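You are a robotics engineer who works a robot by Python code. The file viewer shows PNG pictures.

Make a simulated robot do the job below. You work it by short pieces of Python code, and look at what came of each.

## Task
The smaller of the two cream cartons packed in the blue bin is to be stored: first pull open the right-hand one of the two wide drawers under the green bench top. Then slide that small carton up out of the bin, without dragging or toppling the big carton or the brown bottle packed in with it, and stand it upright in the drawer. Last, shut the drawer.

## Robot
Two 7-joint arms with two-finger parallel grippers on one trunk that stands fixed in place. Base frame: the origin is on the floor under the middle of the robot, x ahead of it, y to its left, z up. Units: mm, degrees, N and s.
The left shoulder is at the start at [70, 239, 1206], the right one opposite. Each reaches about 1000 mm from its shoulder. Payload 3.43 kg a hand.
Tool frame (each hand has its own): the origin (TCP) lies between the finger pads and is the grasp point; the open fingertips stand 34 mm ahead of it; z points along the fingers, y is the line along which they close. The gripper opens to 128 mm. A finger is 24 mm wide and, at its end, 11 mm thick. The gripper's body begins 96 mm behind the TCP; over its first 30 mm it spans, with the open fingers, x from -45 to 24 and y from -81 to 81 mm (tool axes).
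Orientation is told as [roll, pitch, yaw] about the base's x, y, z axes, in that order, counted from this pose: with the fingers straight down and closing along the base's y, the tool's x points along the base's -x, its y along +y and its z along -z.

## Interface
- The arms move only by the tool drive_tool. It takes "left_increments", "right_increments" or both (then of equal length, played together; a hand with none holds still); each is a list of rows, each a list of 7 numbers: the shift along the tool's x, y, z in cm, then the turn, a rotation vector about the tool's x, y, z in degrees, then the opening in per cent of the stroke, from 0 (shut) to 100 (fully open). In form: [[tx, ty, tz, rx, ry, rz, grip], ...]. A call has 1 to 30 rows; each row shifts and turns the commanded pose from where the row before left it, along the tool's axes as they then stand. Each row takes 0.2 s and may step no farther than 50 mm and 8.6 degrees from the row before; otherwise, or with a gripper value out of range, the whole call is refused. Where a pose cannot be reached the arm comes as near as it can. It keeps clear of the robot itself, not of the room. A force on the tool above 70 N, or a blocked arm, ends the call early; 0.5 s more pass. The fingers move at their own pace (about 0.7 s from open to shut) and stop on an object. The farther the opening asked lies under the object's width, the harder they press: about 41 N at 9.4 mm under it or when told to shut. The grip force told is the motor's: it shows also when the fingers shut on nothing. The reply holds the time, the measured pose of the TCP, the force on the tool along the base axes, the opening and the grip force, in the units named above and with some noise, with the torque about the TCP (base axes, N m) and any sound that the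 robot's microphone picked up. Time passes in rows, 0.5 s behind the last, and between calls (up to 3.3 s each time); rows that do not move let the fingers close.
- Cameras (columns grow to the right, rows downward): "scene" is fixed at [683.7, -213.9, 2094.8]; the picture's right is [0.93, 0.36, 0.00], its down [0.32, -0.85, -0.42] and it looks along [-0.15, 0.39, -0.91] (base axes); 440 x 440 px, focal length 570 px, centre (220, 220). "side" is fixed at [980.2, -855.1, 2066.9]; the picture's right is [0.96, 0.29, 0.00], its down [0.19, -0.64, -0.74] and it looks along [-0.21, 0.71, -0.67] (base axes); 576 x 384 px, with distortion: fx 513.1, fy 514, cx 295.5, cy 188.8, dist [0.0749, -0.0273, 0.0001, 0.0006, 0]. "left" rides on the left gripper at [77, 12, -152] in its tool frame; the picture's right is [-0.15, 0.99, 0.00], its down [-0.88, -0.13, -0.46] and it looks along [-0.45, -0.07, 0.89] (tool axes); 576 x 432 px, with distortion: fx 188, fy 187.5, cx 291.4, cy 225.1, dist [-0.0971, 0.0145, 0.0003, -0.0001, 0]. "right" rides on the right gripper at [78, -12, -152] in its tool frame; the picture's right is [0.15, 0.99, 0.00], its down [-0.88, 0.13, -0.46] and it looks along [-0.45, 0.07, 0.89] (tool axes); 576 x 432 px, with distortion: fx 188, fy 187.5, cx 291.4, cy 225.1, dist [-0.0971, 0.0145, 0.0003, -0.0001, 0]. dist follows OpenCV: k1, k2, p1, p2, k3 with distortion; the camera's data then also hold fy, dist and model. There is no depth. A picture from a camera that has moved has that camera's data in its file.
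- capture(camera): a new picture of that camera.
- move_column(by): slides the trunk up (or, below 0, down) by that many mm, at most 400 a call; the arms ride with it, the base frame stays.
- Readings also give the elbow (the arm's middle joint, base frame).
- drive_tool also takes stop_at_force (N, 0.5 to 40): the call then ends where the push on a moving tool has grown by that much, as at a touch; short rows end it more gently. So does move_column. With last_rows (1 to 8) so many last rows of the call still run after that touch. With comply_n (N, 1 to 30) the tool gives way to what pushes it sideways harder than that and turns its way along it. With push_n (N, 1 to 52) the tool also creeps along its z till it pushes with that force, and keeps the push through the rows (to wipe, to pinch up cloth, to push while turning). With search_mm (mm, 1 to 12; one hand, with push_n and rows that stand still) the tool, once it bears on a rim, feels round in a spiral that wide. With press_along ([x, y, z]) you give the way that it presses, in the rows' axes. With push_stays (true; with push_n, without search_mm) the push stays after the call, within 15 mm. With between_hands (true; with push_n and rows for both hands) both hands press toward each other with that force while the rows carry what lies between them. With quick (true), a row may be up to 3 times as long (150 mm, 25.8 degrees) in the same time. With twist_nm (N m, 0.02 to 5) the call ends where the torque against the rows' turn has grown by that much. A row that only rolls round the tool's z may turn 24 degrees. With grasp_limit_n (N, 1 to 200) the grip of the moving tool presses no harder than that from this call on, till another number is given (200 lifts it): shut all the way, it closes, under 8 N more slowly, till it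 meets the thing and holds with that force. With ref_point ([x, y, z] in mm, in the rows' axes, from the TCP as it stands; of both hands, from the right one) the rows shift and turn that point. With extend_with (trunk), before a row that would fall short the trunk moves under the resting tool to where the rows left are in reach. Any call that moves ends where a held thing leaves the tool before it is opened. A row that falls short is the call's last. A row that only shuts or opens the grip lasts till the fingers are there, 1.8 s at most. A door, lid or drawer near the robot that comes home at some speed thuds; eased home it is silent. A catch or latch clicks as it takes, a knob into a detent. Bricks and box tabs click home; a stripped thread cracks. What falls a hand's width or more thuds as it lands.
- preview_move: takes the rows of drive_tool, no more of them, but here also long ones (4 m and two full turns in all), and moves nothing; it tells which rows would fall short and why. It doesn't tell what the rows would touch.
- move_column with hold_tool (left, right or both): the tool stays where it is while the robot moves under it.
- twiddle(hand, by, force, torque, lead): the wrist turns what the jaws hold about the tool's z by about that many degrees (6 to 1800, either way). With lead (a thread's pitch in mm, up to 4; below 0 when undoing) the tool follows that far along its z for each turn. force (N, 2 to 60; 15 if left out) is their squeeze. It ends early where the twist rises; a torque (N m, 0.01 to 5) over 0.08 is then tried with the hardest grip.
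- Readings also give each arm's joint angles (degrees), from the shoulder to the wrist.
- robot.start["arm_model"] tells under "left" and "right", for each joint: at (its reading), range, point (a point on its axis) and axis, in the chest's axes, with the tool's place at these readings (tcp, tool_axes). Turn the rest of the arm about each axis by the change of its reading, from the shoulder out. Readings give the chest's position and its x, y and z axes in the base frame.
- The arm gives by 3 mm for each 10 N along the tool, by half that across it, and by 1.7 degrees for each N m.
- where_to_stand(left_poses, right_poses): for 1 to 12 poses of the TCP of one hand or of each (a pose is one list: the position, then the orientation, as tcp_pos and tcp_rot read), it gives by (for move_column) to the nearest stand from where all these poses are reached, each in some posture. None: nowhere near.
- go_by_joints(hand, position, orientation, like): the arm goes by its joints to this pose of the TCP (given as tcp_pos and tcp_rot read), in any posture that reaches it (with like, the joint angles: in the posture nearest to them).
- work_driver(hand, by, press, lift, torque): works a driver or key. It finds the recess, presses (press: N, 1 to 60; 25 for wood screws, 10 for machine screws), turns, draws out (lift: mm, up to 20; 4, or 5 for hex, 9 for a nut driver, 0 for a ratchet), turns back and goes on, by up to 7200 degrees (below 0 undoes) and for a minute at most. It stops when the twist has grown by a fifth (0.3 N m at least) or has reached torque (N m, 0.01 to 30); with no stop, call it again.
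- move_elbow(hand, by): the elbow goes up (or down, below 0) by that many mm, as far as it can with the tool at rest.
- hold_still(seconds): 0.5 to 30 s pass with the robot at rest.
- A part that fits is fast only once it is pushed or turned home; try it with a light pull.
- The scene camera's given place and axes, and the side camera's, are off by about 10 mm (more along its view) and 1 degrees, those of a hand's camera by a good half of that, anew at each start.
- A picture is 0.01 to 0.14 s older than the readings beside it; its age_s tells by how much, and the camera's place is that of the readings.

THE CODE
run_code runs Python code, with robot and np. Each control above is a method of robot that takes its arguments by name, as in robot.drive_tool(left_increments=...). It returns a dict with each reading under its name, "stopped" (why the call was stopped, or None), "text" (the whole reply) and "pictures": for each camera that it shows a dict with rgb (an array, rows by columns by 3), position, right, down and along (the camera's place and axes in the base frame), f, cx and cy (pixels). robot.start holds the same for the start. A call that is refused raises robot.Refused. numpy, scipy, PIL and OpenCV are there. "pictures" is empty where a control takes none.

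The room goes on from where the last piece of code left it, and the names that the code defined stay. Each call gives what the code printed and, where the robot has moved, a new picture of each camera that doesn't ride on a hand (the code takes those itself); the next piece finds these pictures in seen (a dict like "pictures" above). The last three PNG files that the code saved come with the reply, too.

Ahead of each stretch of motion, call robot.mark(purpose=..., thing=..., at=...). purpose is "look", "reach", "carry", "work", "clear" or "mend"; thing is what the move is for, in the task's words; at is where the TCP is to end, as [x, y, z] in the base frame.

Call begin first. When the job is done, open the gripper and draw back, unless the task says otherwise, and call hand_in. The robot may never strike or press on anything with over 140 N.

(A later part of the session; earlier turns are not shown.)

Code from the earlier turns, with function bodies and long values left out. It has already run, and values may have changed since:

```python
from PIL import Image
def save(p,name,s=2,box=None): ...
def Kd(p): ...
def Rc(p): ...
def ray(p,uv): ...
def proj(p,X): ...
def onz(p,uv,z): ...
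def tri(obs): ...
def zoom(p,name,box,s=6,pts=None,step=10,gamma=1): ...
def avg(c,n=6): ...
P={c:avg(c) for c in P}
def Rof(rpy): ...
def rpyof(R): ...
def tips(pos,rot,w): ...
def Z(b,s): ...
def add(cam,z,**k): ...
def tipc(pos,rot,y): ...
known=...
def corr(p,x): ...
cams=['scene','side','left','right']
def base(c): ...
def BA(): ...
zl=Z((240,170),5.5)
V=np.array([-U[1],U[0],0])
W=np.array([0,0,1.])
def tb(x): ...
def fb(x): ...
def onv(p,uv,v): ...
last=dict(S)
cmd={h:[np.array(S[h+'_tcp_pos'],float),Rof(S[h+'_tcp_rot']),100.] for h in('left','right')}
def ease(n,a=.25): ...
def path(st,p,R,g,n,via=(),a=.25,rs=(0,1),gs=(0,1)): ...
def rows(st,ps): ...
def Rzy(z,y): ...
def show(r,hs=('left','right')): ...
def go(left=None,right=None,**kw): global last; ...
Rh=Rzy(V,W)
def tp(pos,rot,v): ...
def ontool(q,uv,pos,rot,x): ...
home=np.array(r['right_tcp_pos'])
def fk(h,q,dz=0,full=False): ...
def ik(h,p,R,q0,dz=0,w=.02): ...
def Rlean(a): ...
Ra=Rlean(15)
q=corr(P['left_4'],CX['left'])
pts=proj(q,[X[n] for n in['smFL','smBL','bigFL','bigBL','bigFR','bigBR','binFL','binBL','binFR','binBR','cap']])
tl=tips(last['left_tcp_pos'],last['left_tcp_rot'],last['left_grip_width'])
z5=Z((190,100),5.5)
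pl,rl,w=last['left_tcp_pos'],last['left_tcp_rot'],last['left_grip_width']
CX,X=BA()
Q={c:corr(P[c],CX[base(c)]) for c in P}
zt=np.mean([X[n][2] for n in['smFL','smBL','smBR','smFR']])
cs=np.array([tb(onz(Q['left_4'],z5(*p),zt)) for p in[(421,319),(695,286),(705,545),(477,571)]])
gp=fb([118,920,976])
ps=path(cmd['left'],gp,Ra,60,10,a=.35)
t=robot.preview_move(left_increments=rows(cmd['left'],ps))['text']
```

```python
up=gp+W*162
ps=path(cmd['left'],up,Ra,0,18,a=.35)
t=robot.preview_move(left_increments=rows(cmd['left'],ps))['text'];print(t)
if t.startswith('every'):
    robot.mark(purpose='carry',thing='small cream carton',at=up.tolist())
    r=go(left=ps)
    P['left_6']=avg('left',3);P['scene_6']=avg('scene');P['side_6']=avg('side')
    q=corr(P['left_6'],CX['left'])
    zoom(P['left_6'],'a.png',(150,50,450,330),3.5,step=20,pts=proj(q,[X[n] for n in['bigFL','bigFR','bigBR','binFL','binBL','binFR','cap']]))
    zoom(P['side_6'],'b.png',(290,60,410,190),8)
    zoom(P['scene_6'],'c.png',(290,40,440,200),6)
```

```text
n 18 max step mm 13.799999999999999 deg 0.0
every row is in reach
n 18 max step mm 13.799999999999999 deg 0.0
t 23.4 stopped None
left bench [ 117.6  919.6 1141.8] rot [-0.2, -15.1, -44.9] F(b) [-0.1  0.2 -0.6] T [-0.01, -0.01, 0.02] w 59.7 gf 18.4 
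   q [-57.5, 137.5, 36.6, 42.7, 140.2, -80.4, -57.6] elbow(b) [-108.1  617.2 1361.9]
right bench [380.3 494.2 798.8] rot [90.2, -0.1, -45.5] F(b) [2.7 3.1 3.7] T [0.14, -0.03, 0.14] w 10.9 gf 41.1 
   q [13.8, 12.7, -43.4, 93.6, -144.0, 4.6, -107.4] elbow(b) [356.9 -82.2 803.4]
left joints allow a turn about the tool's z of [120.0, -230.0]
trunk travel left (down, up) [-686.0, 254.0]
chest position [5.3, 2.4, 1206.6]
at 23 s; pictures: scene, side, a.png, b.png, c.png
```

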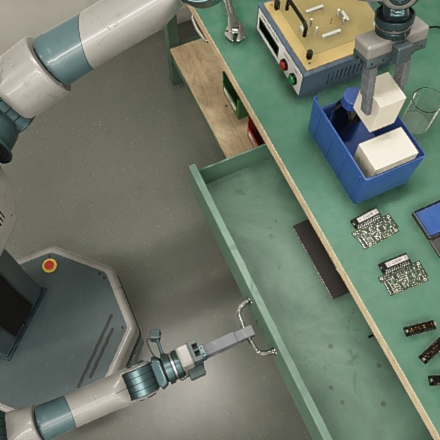

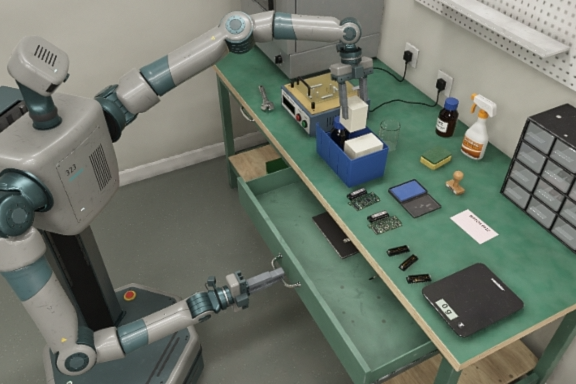

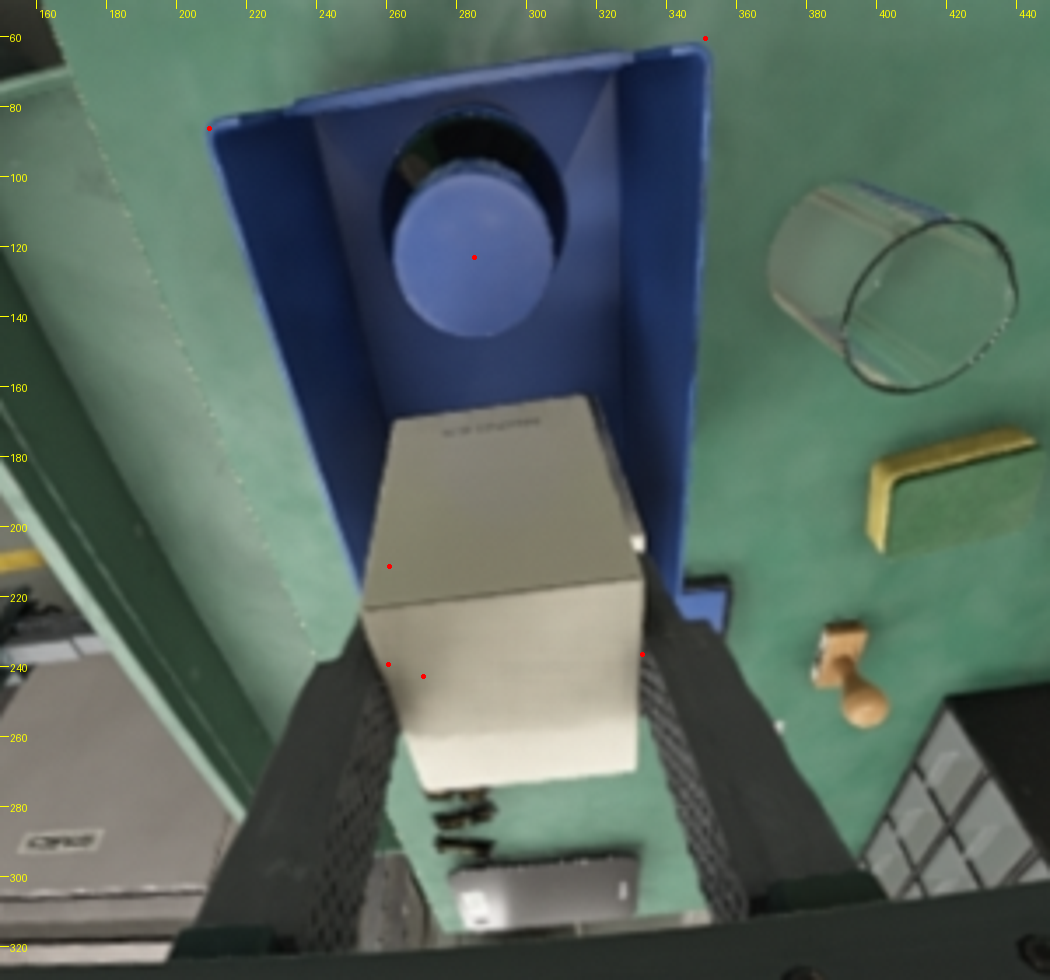

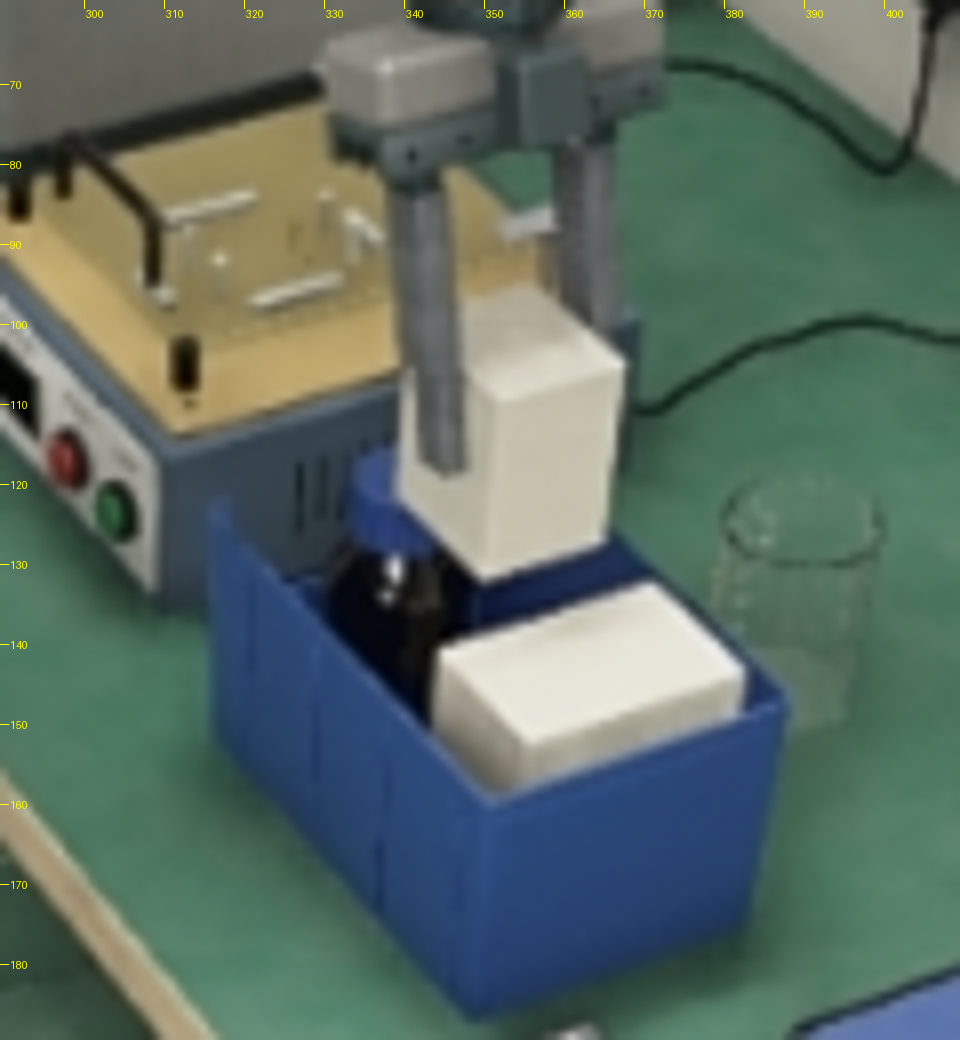

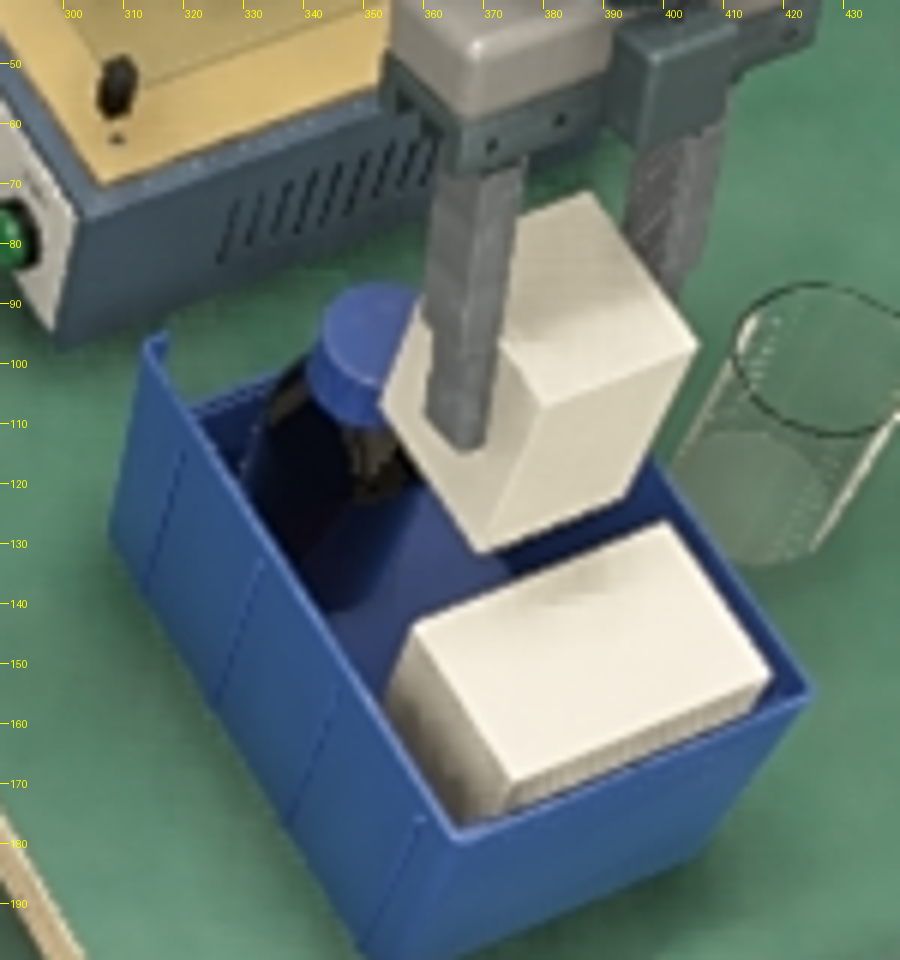

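```python
zz=Z((290,40),6);zy=Z((290,60),8)
print('top',tb(tri([(Q['scene'],zz(543,407)),(Q['side'],zy(498,398))])[0]),'bottom',tb(tri([(Q['scene'],zz(479,553)),(Q['side'],zy(483,581))])[0]))
dn=fb([115,652,832])
ps=path(cmd['left'],dn,Ra,0,22,via=[fb([116,680,1150]),fb([115,650,1130]),fb([115,652,940])],a=.3)
print(np.array([tb(p[0]) for p in ps])[:,1:].T)
t=robot.preview_move(left_increments=rows(cmd['left'],ps+[[dn-35*W,Ra,0]]))['text'];print(t)
ok=all((b[2]>1112 or b[1]<795) and (b[2]>990 or b[1]<690) for b in [tb(p[0]) for p in ps])
if t.startswith('every') and ok:
    robot.mark(purpose='carry',thing='small cream carton',at=fb([115,652,817]).tolist())
    r=go(left=ps)
    if not r['stopped']:
        r=go(left=[[dn-W*3*i,Ra,0] for i in range(1,11)],stop_at_force=3)
    P['left_7']=avg('left',3);P['scene_7']=avg('scene');P['side_7']=avg('side')
    zoom(P['left_7'],'a.png',(150,50,450,330),3.5,step=20)
    zoom(P['side_7'],'b.png',(230,120,350,250),8)
    zoom(P['scene_7'],'c.png',(180,110,330,270),6)
```

```text
top [ 155.7  887.5 1156.5] bottom [ 153.5  890.5 1065.7]
[[ 915.3  901.5  879.8  851.7  819.5  785.5  752.5  725.3  703.8  687.3
   674.9  666.   659.9  656.   653.7  652.5  652.1  652.   652.   652.
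   652.   652. ]
 [1138.2 1138.9 1139.7 1140.3 1140.1 1137.8 1132.1 1122.4 1108.7 1090.9
  1069.2 1043.9 1015.3  984.2  951.3  918.6  890.6  868.5  851.9  840.6
   834.1  832. ]]
n 23 max step mm 35.0 deg 0.0
every row is in reach
n 22 max step mm 34.1 deg 0.0
t 28.1 stopped None
left bench [116.1 650.4 835.4] rot [0.1, -14.9, -45.4] F(b) [-0.1  0.8 -1.3] T [0.0, 0.02, 0.01] w 59.7 gf 17.7 
   q [-58.0, 133.5, 13.8, 112.9, 91.9, -20.2, 6.1] elbow(b) [-146.6  629.3 1339.6]
right bench [380.3 494.1 798.8] rot [90.2, -0.1, -45.5] F(b) [3.  3.3 3.5] T [0.23, -0.14, -0.07] w 10.9 gf 41.4 
   q [13.8, 12.7, -43.5, 93.5, -144.0, 4.5, -107.4] elbow(b) [359.  -84.1 802.6]
left joints allow a turn about the tool's z of [170.0, -200.0]
trunk travel left (down, up) [-686.0, 254.0]
chest position [4.6, 1.7, 1206.6]
n 10 max step mm 3.0 deg 0.0
t 30.0 stopped stopped in row 7 (left hand): the force on the tool changed by as much as was asked; the commanded pose now lies on the row's line, as far along as the tool got
left bench [117.1 651.  822.1] rot [0.1, -14.9, -45.4] F(b) [-0.   0.1 -0.8] T [0.01, 0.0, -0.02] w 59.7 gf 17.7 
   q [-60.1, 134.0, 14.0, 111.8, 90.3, -19.0, 7.4] elbow(b) [-139.3  630.1 1330.3]
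right bench [380.4 494.  798.8] rot [90.2, -0.1, -45.5] F(b) [1.2 1.3 2.6] T [-0.09, 0.1, -0.01] w 10.9 gf 41.3 
   q [13.8, 12.7, -43.4, 93.5, -144.0, 4.6, -107.4] elbow(b) [358.3 -81.  802.7]
left joints allow a turn about the tool's z of [180.0, -200.0]
trunk travel left (down, up) [-687.0, 253.0]
chest position [4.2, 1.5, 1206.5]
stopped in row 7 (left hand) the force on the tool changed by as much as was asked; the commanded pose now lies on the row's line, as far along as the tool got
at 30 s; pictures: scene, side, a.png, b.png, c.png
```

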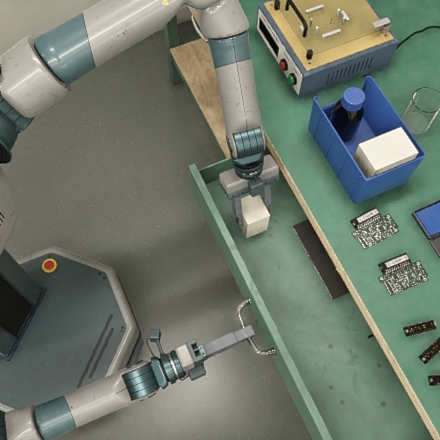

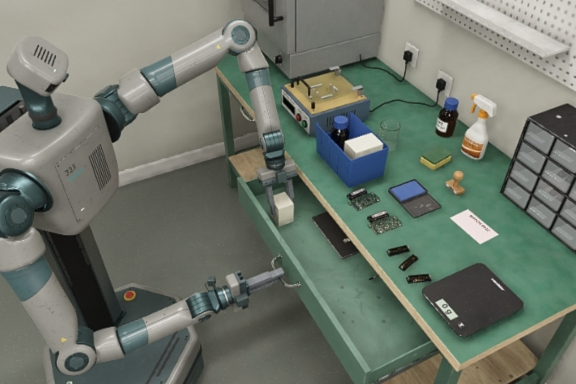

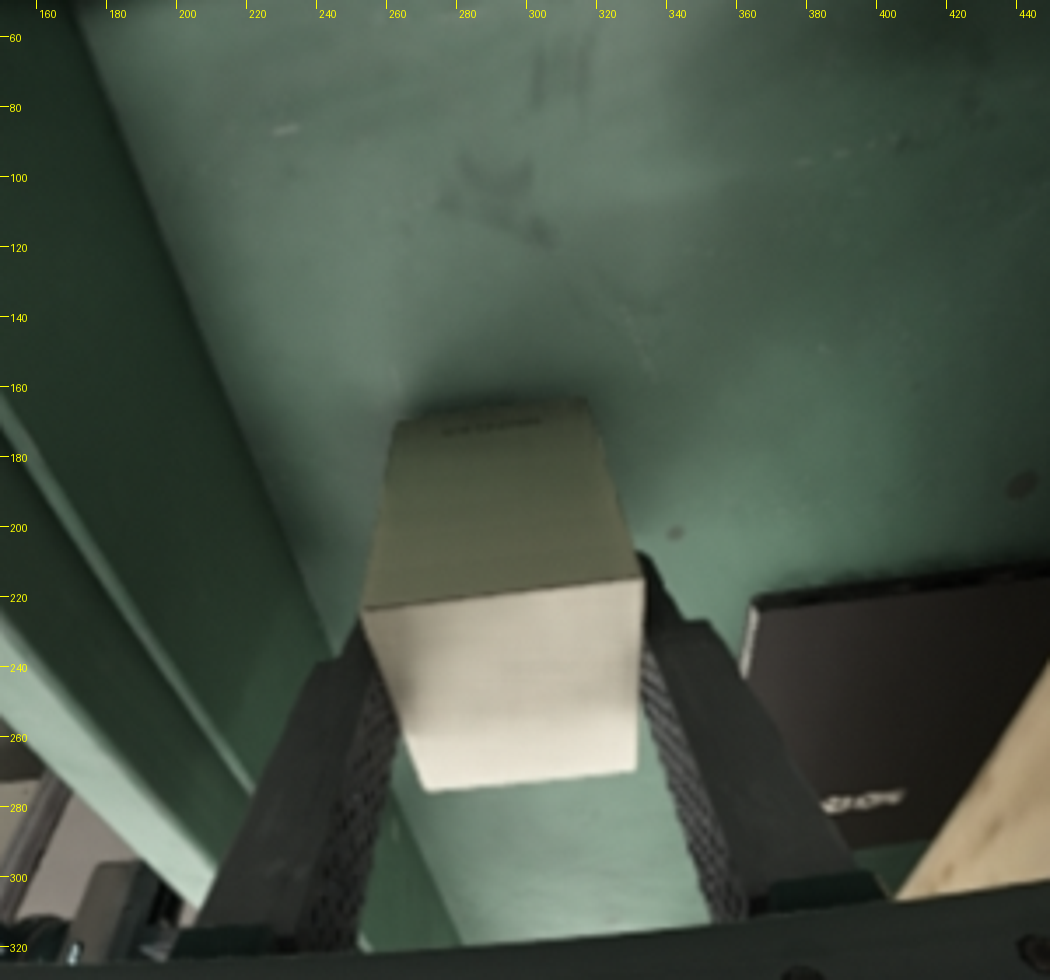

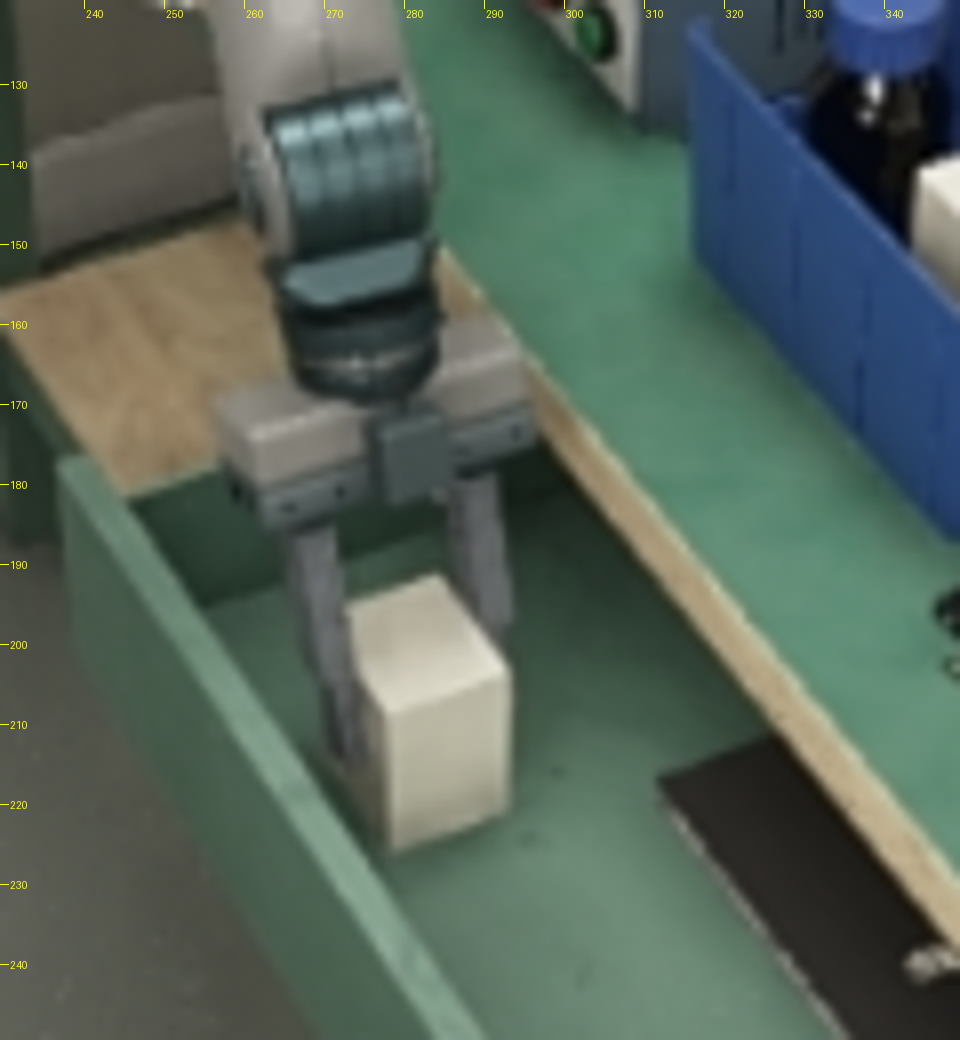

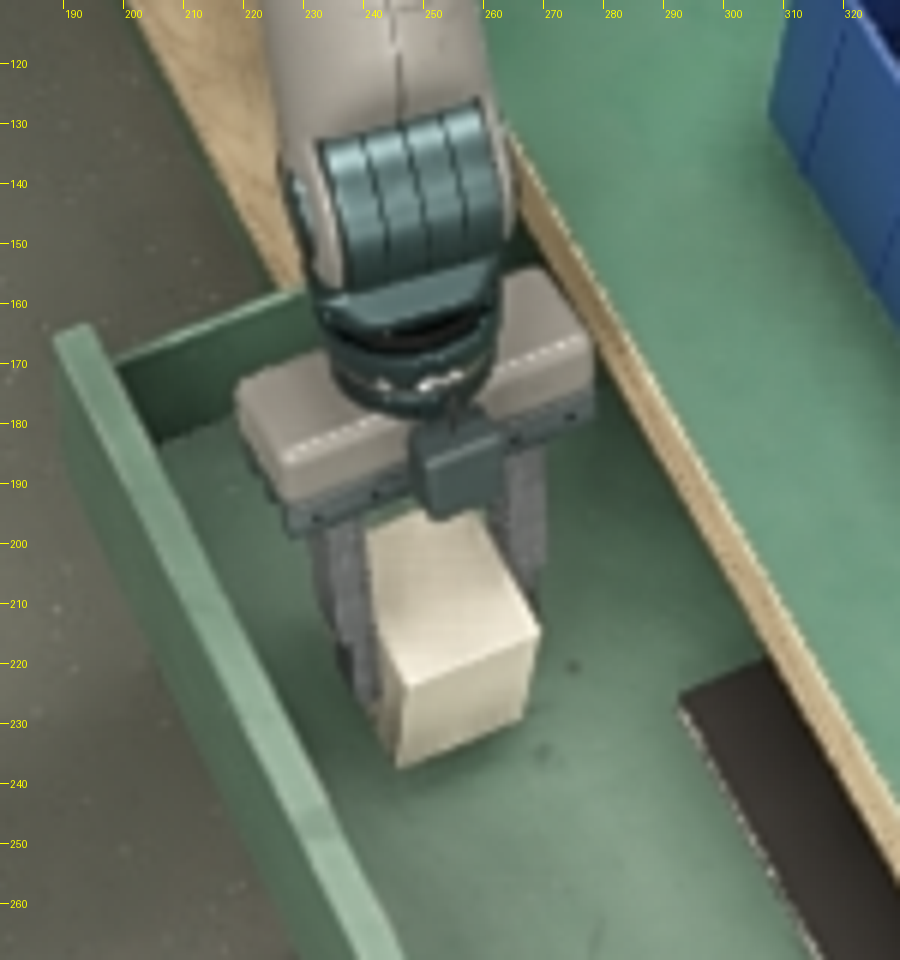

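```python
p0,R_,_=cmd['left']
cl=fb([80,620,1060])
ps=[[p0-W*1,R_,0],[p0-W*1,R_,64],[p0-W*1,R_,64]]
ps+=path(ps[-1],cl,R_,64,10,via=[p0+W*150],a=.35)
t=robot.preview_move(left_increments=rows(cmd['left'],ps))['text'];print(t)
if t.startswith('every'):
    robot.mark(purpose='clear',thing='small cream carton',at=cl.tolist())
    r=go(left=ps)
    P['left_8']=avg('left',3);P['scene_8']=avg('scene');P['side_8']=avg('side')
    zoom(P['left_8'],'a.png',(100,30,560,330),2.5,step=20)
    zoom(P['side_8'],'b.png',(230,120,350,250),8)
    print(robot.preview_move(right_increments=rows(cmd['right'],path(cmd['right'],home+6*V,Rh,0,20)))['text'])
```

```text
n 13 max step mm 39.900000000000006 deg 0.0
every row is in reach
n 13 max step mm 39.900000000000006 deg 0.0
t 33.6 stopped None
left bench [  79.5  620.4 1059.9] rot [0.1, -15.0, -45.4] F(b) [-0.6 -0.  -0.5] T [-0.03, -0.01, 0.0] w 82.3 gf 0.1 
   q [-21.1, 124.1, 12.9, 123.1, 114.6, -49.2, -8.4] elbow(b) [-286.7  547.2 1424. ]
right bench [380.3 494.1 798.8] rot [90.1, 0.0, -45.5] F(b) [ 1.8 -0.6  0.5] T [-0.04, -0.02, -0.03] w 10.9 gf 41.0 
   q [13.9, 12.6, -43.4, 93.4, -143.9, 4.6, -107.4] elbow(b) [357.  -81.2 799. ]
left joints allow a turn about the tool's z of [170.0, -210.0]
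trunk travel left (down, up) [-687.0, 253.0]
chest position [2.2, 1.7, 1205.5]
n 20 max step mm 17.3 deg 0.0
every row is in reach
at 34 s; pictures: scene, side, a.png, b.png
```

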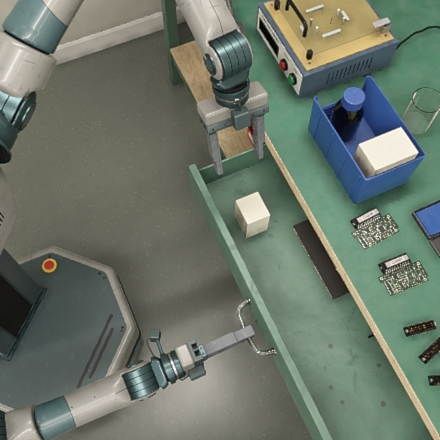

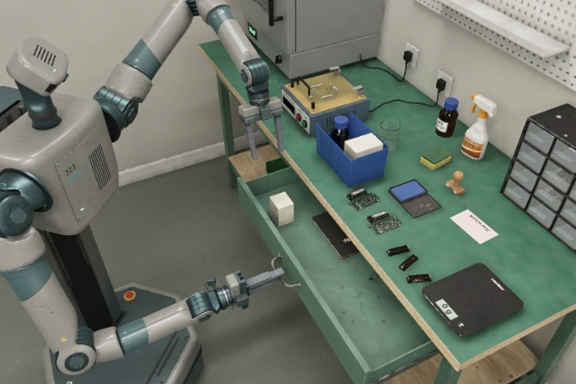

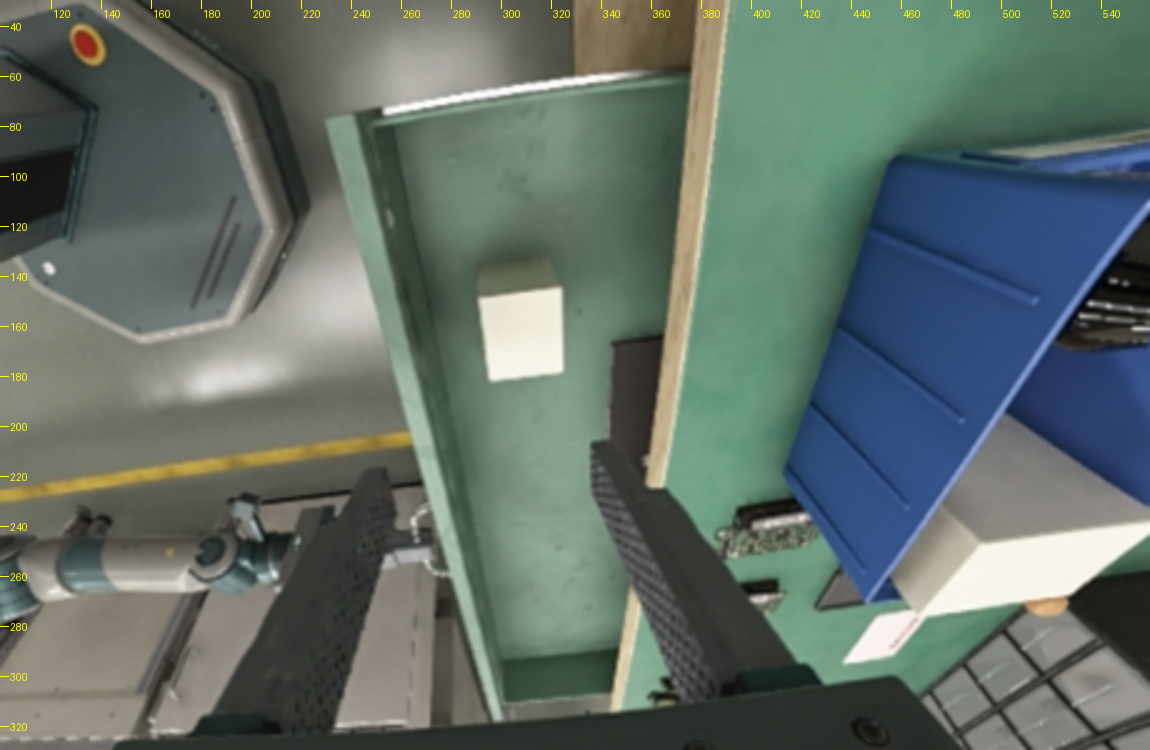

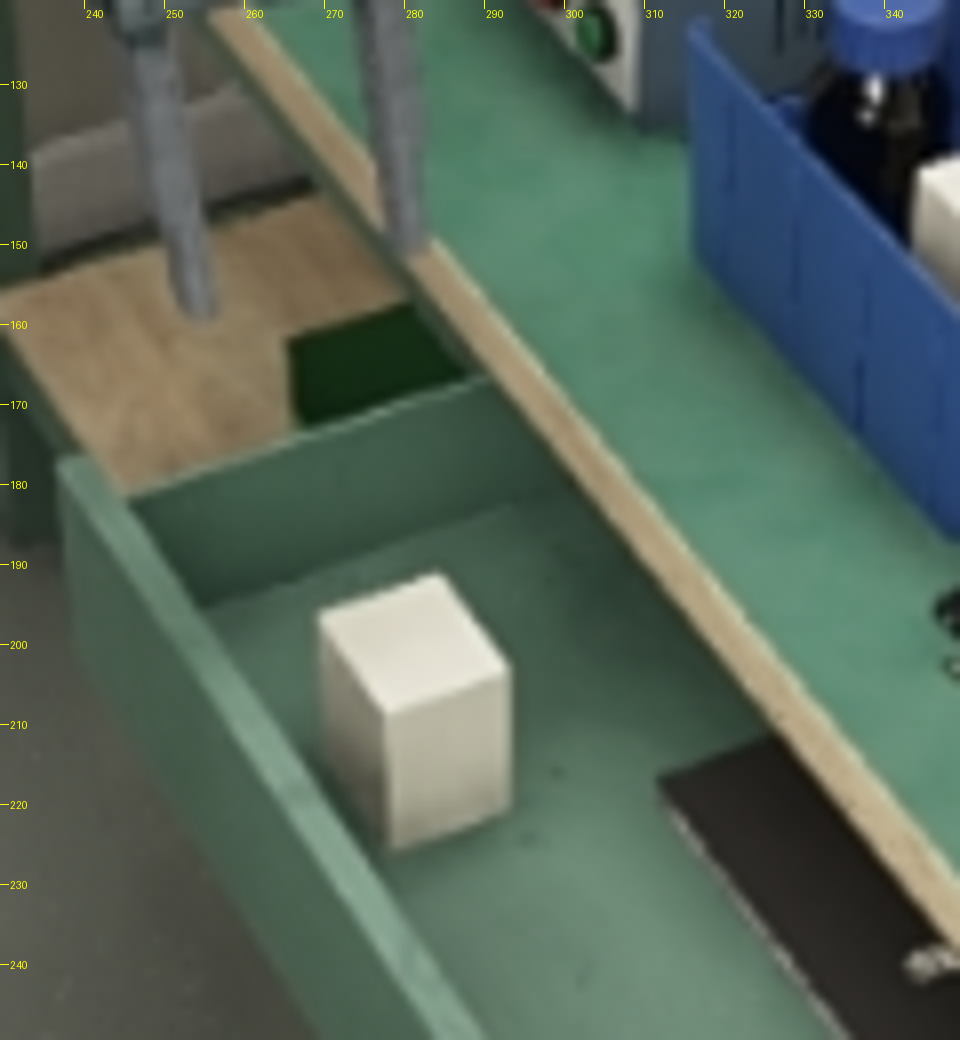

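```python
za=Z((180,110),6);zb=Z((230,120),8);zc=Z((100,30),2.5);q8=corr(P['left_8'],CX['left'])
print('side top',tb(tri([(Q['scene'],za(117,366)),(Q['side'],zb(130,497)),(q8,zc(374,125))])[0]))
print('front top',tb(tri([(Q['scene'],za(54,338)),(Q['side'],zb(57,463)),(q8,zc(327,120))])[0]))
print('carton top',tb(tri([(Q['scene'],za(408,685)),(Q['side'],zb(388,713)),(q8,zc(490,381))])[0]),tb(tri([(Q['scene'],za(541,629)),(Q['side'],zb(511,669)),(q8,zc(563,372))])[0]))
```

```text
side top [-29.5 577.3 829.7]
front top [-38.9 552.7 853.1]
carton top [152.2 623.1 832.3] [152.2 682.3 832.8]
at 34 s; pictures: none, as the robot has not moved
```

```python
robot.mark(purpose='work',thing='right-hand drawer',at=home.tolist())
cmd['right']=[np.array(last['right_tcp_pos']),Rof(last['right_tcp_rot']),0]
p0,R_,_=cmd['right'];d=(home-p0)/np.linalg.norm(home-p0)
r=go(right=path(cmd['right'],p0+178*d,R_,0,14,a=.3),comply_n=10)
P['left_9']=avg('left',3);P['side_9']=avg('side')
zoom(P['left_9'],'a.png',(280,60,440,240),5,step=20,gamma=.7)
zoom(P['side_9'],'b.png',(250,140,370,250),8,gamma=.7,pts=proj(Q['side'],fb([[84,622+178,745],[152,622+178,745]])))
```

```text
n 14 max step mm 18.2 deg 0.0
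t 36.8 stopped None
left bench [  79.3  620.7 1059.9] rot [0.1, -14.9, -45.4] F(b) [-0.1  0.1  0.6] T [-0.04, 0.02, 0.02] w 82.3 gf 0.0 
   q [-20.9, 124.1, 12.8, 123.1, 114.5, -49.3, -8.4] elbow(b) [-286.7  547.2 1424. ]
right bench [378.  670.6 798.2] rot [90.5, 0.0, -45.5] F(b) [ 1.2 -6.7  0. ] T [0.14, -0.15, -0.07] w 10.9 gf 40.4 
   q [35.6, -2.8, -55.2, 57.5, -139.5, -8.3, -103.3] elbow(b) [373.1 103.1 868.9]
right joints allow a turn about the tool's z of [300.0, -90.0]
trunk travel left (down, up) [-687.0, 253.0]
chest position [3.0, 1.0, 1205.9]
at 37 s; pictures: scene, side, a.png, b.png
```

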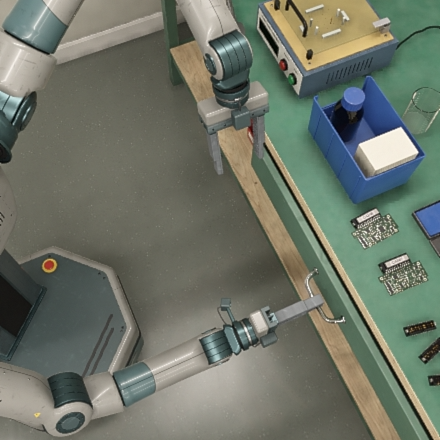

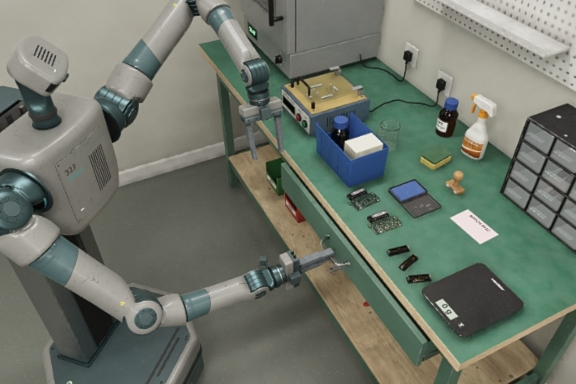

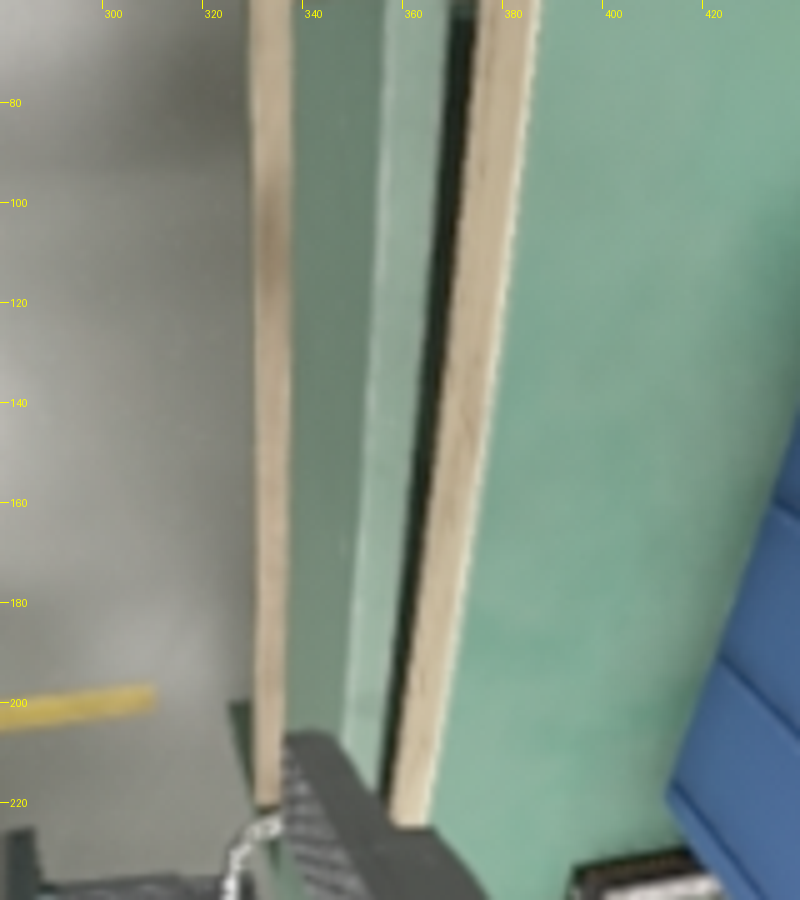

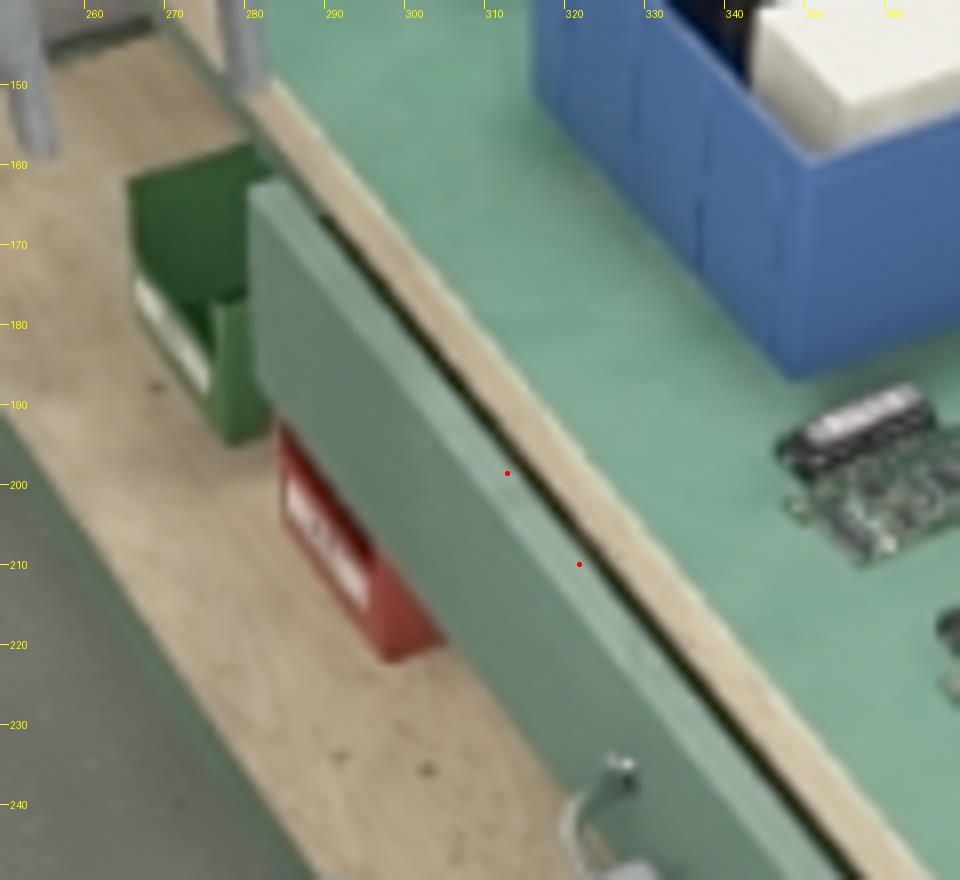

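```python
p0,R_,_=cmd['right']
robot.mark(purpose='work',thing='right-hand drawer',at=home.tolist())
dist=(home-p0)@V+7
r=go(right=path(cmd['right'],p0+dist*V,R_,0,20,a=.15),stop_at_force=12,extend_with='trunk')
print(r['text'])
P['right_10']=avg('right',3);P['side_10']=avg('side');P['scene_10']=avg('scene')
zoom(P['right_10'],'a.png',(170,60,410,300),5,gamma=.8)
zoom(P['side_10'],'b.png',(320,170,460,300),8)
```

```text
n 20 max step mm 5.1 deg 0.0
t 45.0 stopped stopped in row 19 (right hand): the force on the tool changed by as much as was asked; the commanded pose now lies on the row's line, as far along as the tool got
left bench [ 79.3 621.6 909.3] rot [0.0, -14.9, -45.4] F(b) [ 0.1  0.  -0.4] T [0.02, -0.02, 0.02] w 82.3 gf 0.1 
   q [-20.6, 124.6, 12.3, 123.1, 115.1, -48.8, -8.8] elbow(b) [-285.8  551.1 1275. ]
right bench [378.3 750.  798.7] rot [89.8, -0.2, -45.4] F(b) [-1.6 -3.8 -1.2] T [-0.04, 0.19, 0.19] w 10.9 gf 41.3 
   q [42.8, -12.9, -39.7, 60.2, -145.0, 11.3, -106.5] elbow(b) [349.6 173.6 771.1]
right joints allow a turn about the tool's z of [20.0, -90.0]
moved under the tool (ahead, left, up) [0.0, 0.0, -151.0]
trunk travel left (down, up) [-536.0, 404.0]
chest position [3.5, 2.2, 1055.0]
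heard click
stopped in row 19 (right hand) the force on the tool changed by as much as was asked; the commanded pose now lies on the row's line, as far along as the tool got
t: 45.0
left_tcp_pos: [496.8, 382.0, 909.3]
left_tcp_rot: [0.0, -14.9, -45.4]
left_ft_force: [0.1, -0.1, -0.4]
left_wrist_torque: [0.02, -0.02, 0.02]
left_grip_width: 82.3
left_grip_force: 0.1
left_joint angles: [-20.6, 124.6, 12.3, 123.1, 115.1, -48.8, -8.8]
left_elbow: [189.4, 591.2, 1275.0]
right_tcp_pos: [798.6, 260.4, 798.7]
right_tcp_rot: [89.8, -0.2, -45.4]
right_ft_force: [-3.8, -1.5, -1.2]
right_wrist_torque: [-0.04, 0.19, 0.19]
right_grip_width: 10.9
right_grip_force: 41.3
right_joint angles: [42.8, -12.9, -39.7, 60.2, -145.0, 11.3, -106.5]
right_elbow: [369.6, -125.6, 771.1]
right joints allow a turn about the tool's z of: [20.0, -90.0]
moved under the tool (ahead, left, up): [0.0, 0.0, -151.0]
trunk travel left (down, up): [-536.0, 404.0]
chest position: [3.5, 2.2, 1055.0]
chest axes: [[1.0, 0.0001, -0.0039], [-0.0001, 1.0, -0.0022], [0.0039, 0.0022, 1.0]]
heard: click
stopped in row 19 (right hand): the force on the tool changed by as much as was asked; the commanded pose now lies on the row's line, as far along as the tool got
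at 45 s; pictures: scene, side, a.png, b.png
```

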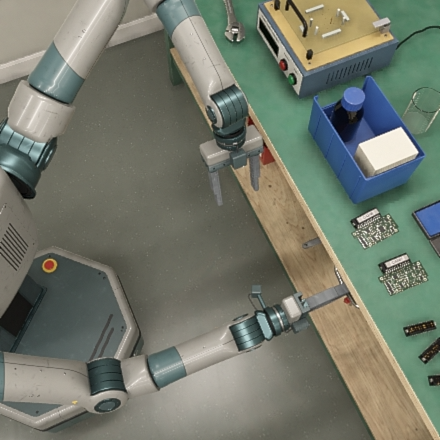

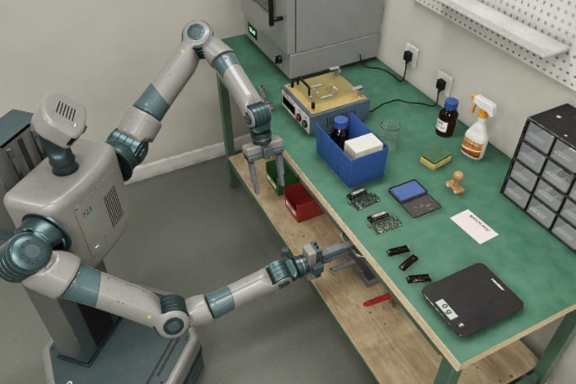

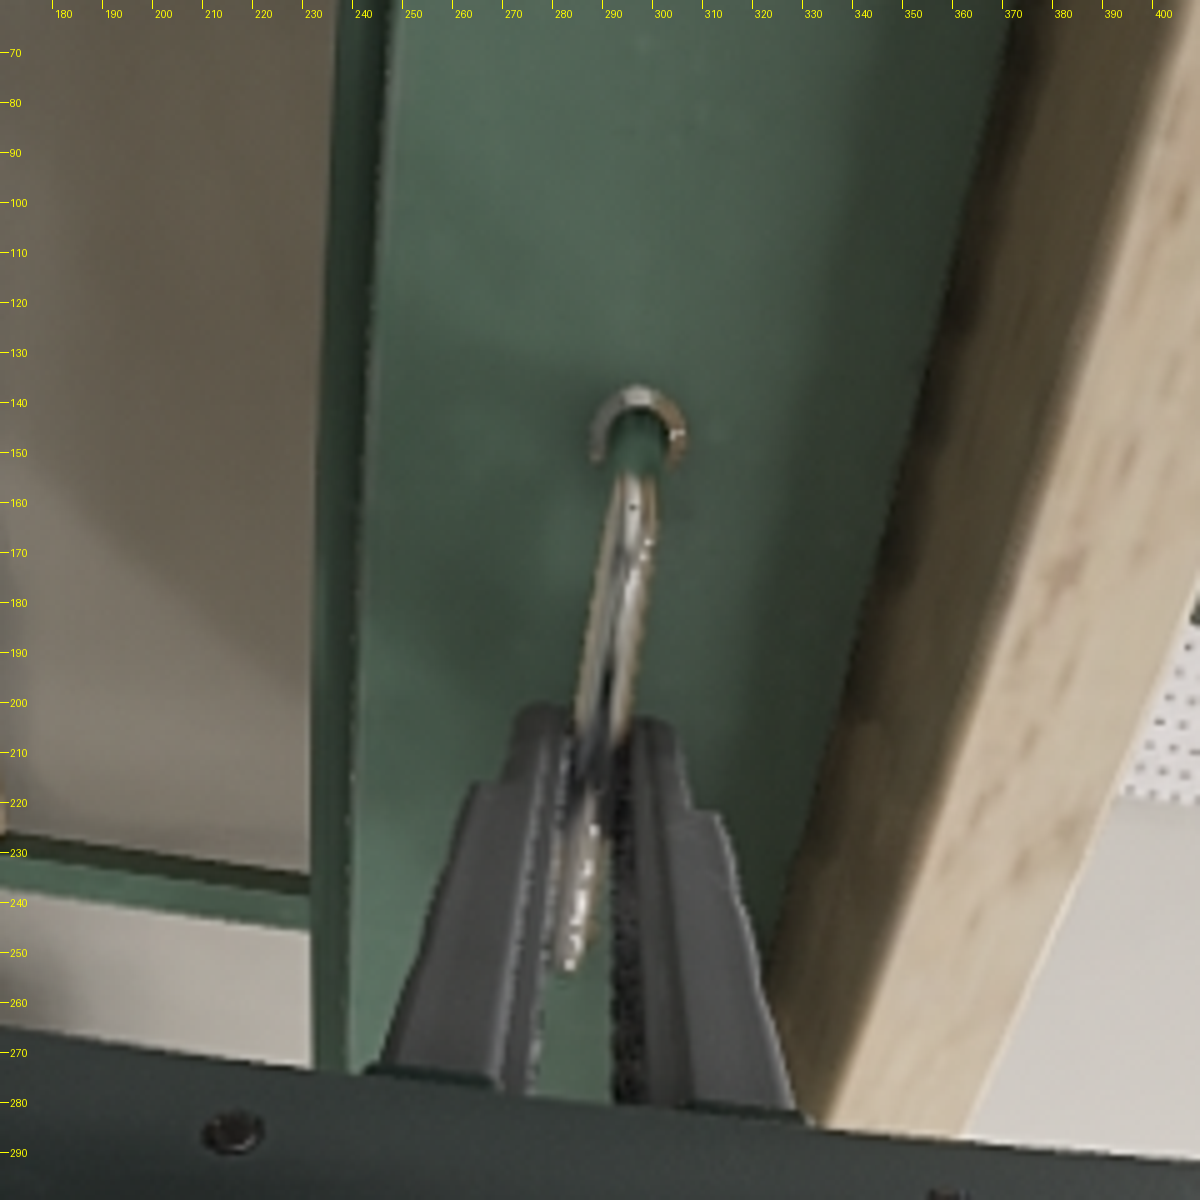

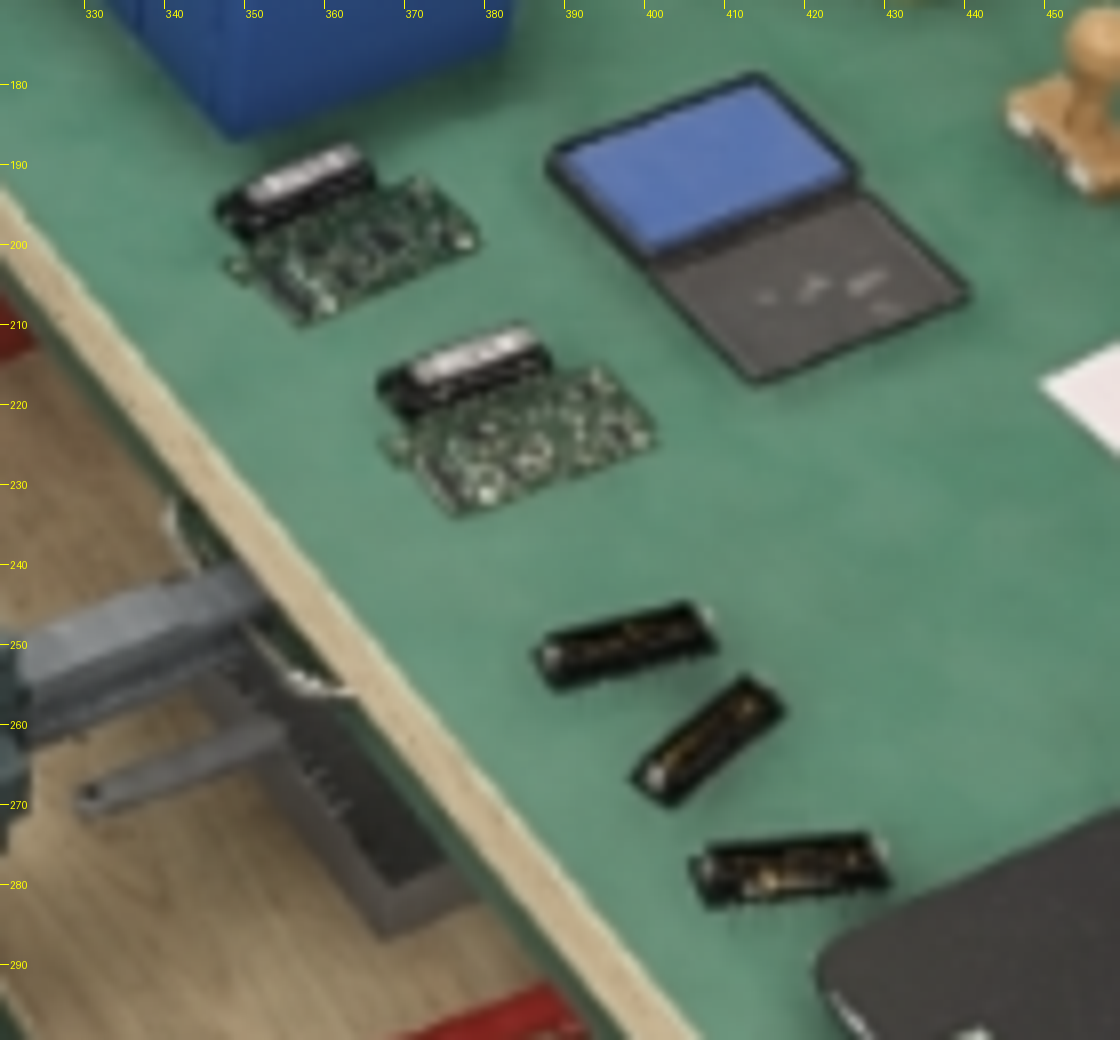

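```python
p0,R_,_=cmd['right'];bk=p0-160*V
robot.mark(purpose='clear',thing='right-hand drawer handle',at=bk.tolist())
ps=[[p0,R_,35]];ps+=path(ps[-1],bk,R_,100,8,a=.35,gs=(.3,1))
r=go(right=ps)
P['side_11']=avg('side');P['scene_11']=avg('scene');P['right_11']=avg('right',3)
a=np.hstack([P['scene']['rgb'][:340,250:],P['scene_11']['rgb'][:340,250:]]).astype(np.uint8)
Image.fromarray(a).resize((a.shape[1]*3,a.shape[0]*3),Image.BICUBIC).save('a.png')
zoom(P['right_11'],'b.png',(0,0,576,432),2,step=50,gamma=.8)
```

```text
n 9 max step mm 30.8 deg 0.0
t 48.2 stopped None
left bench [ 79.3 621.1 909.3] rot [0.1, -14.9, -45.4] F(b) [ 0.  -0.3 -0.2] T [-0.04, 0.04, 0.01] w 82.3 gf 0.0 
   q [-20.8, 124.6, 12.3, 123.0, 115.1, -48.8, -8.9] elbow(b) [-285.8  551.1 1275. ]
right bench [378.1 589.  798.4] rot [90.1, -0.1, -45.4] F(b) [-0.4 -0.4  0.4] T [-0.02, 0.02, 0.03] w 127.8 gf 0.1 
   q [22.9, -2.2, -33.2, 97.8, -152.7, 28.4, -103.7] elbow(b) [330.6  39.7 671.4]
right joints allow a turn about the tool's z of [20.0, -90.0]
trunk travel left (down, up) [-536.0, 404.0]
chest position [2.3, 1.3, 1054.4]
at 48 s; pictures: scene, side, a.png, b.png
```

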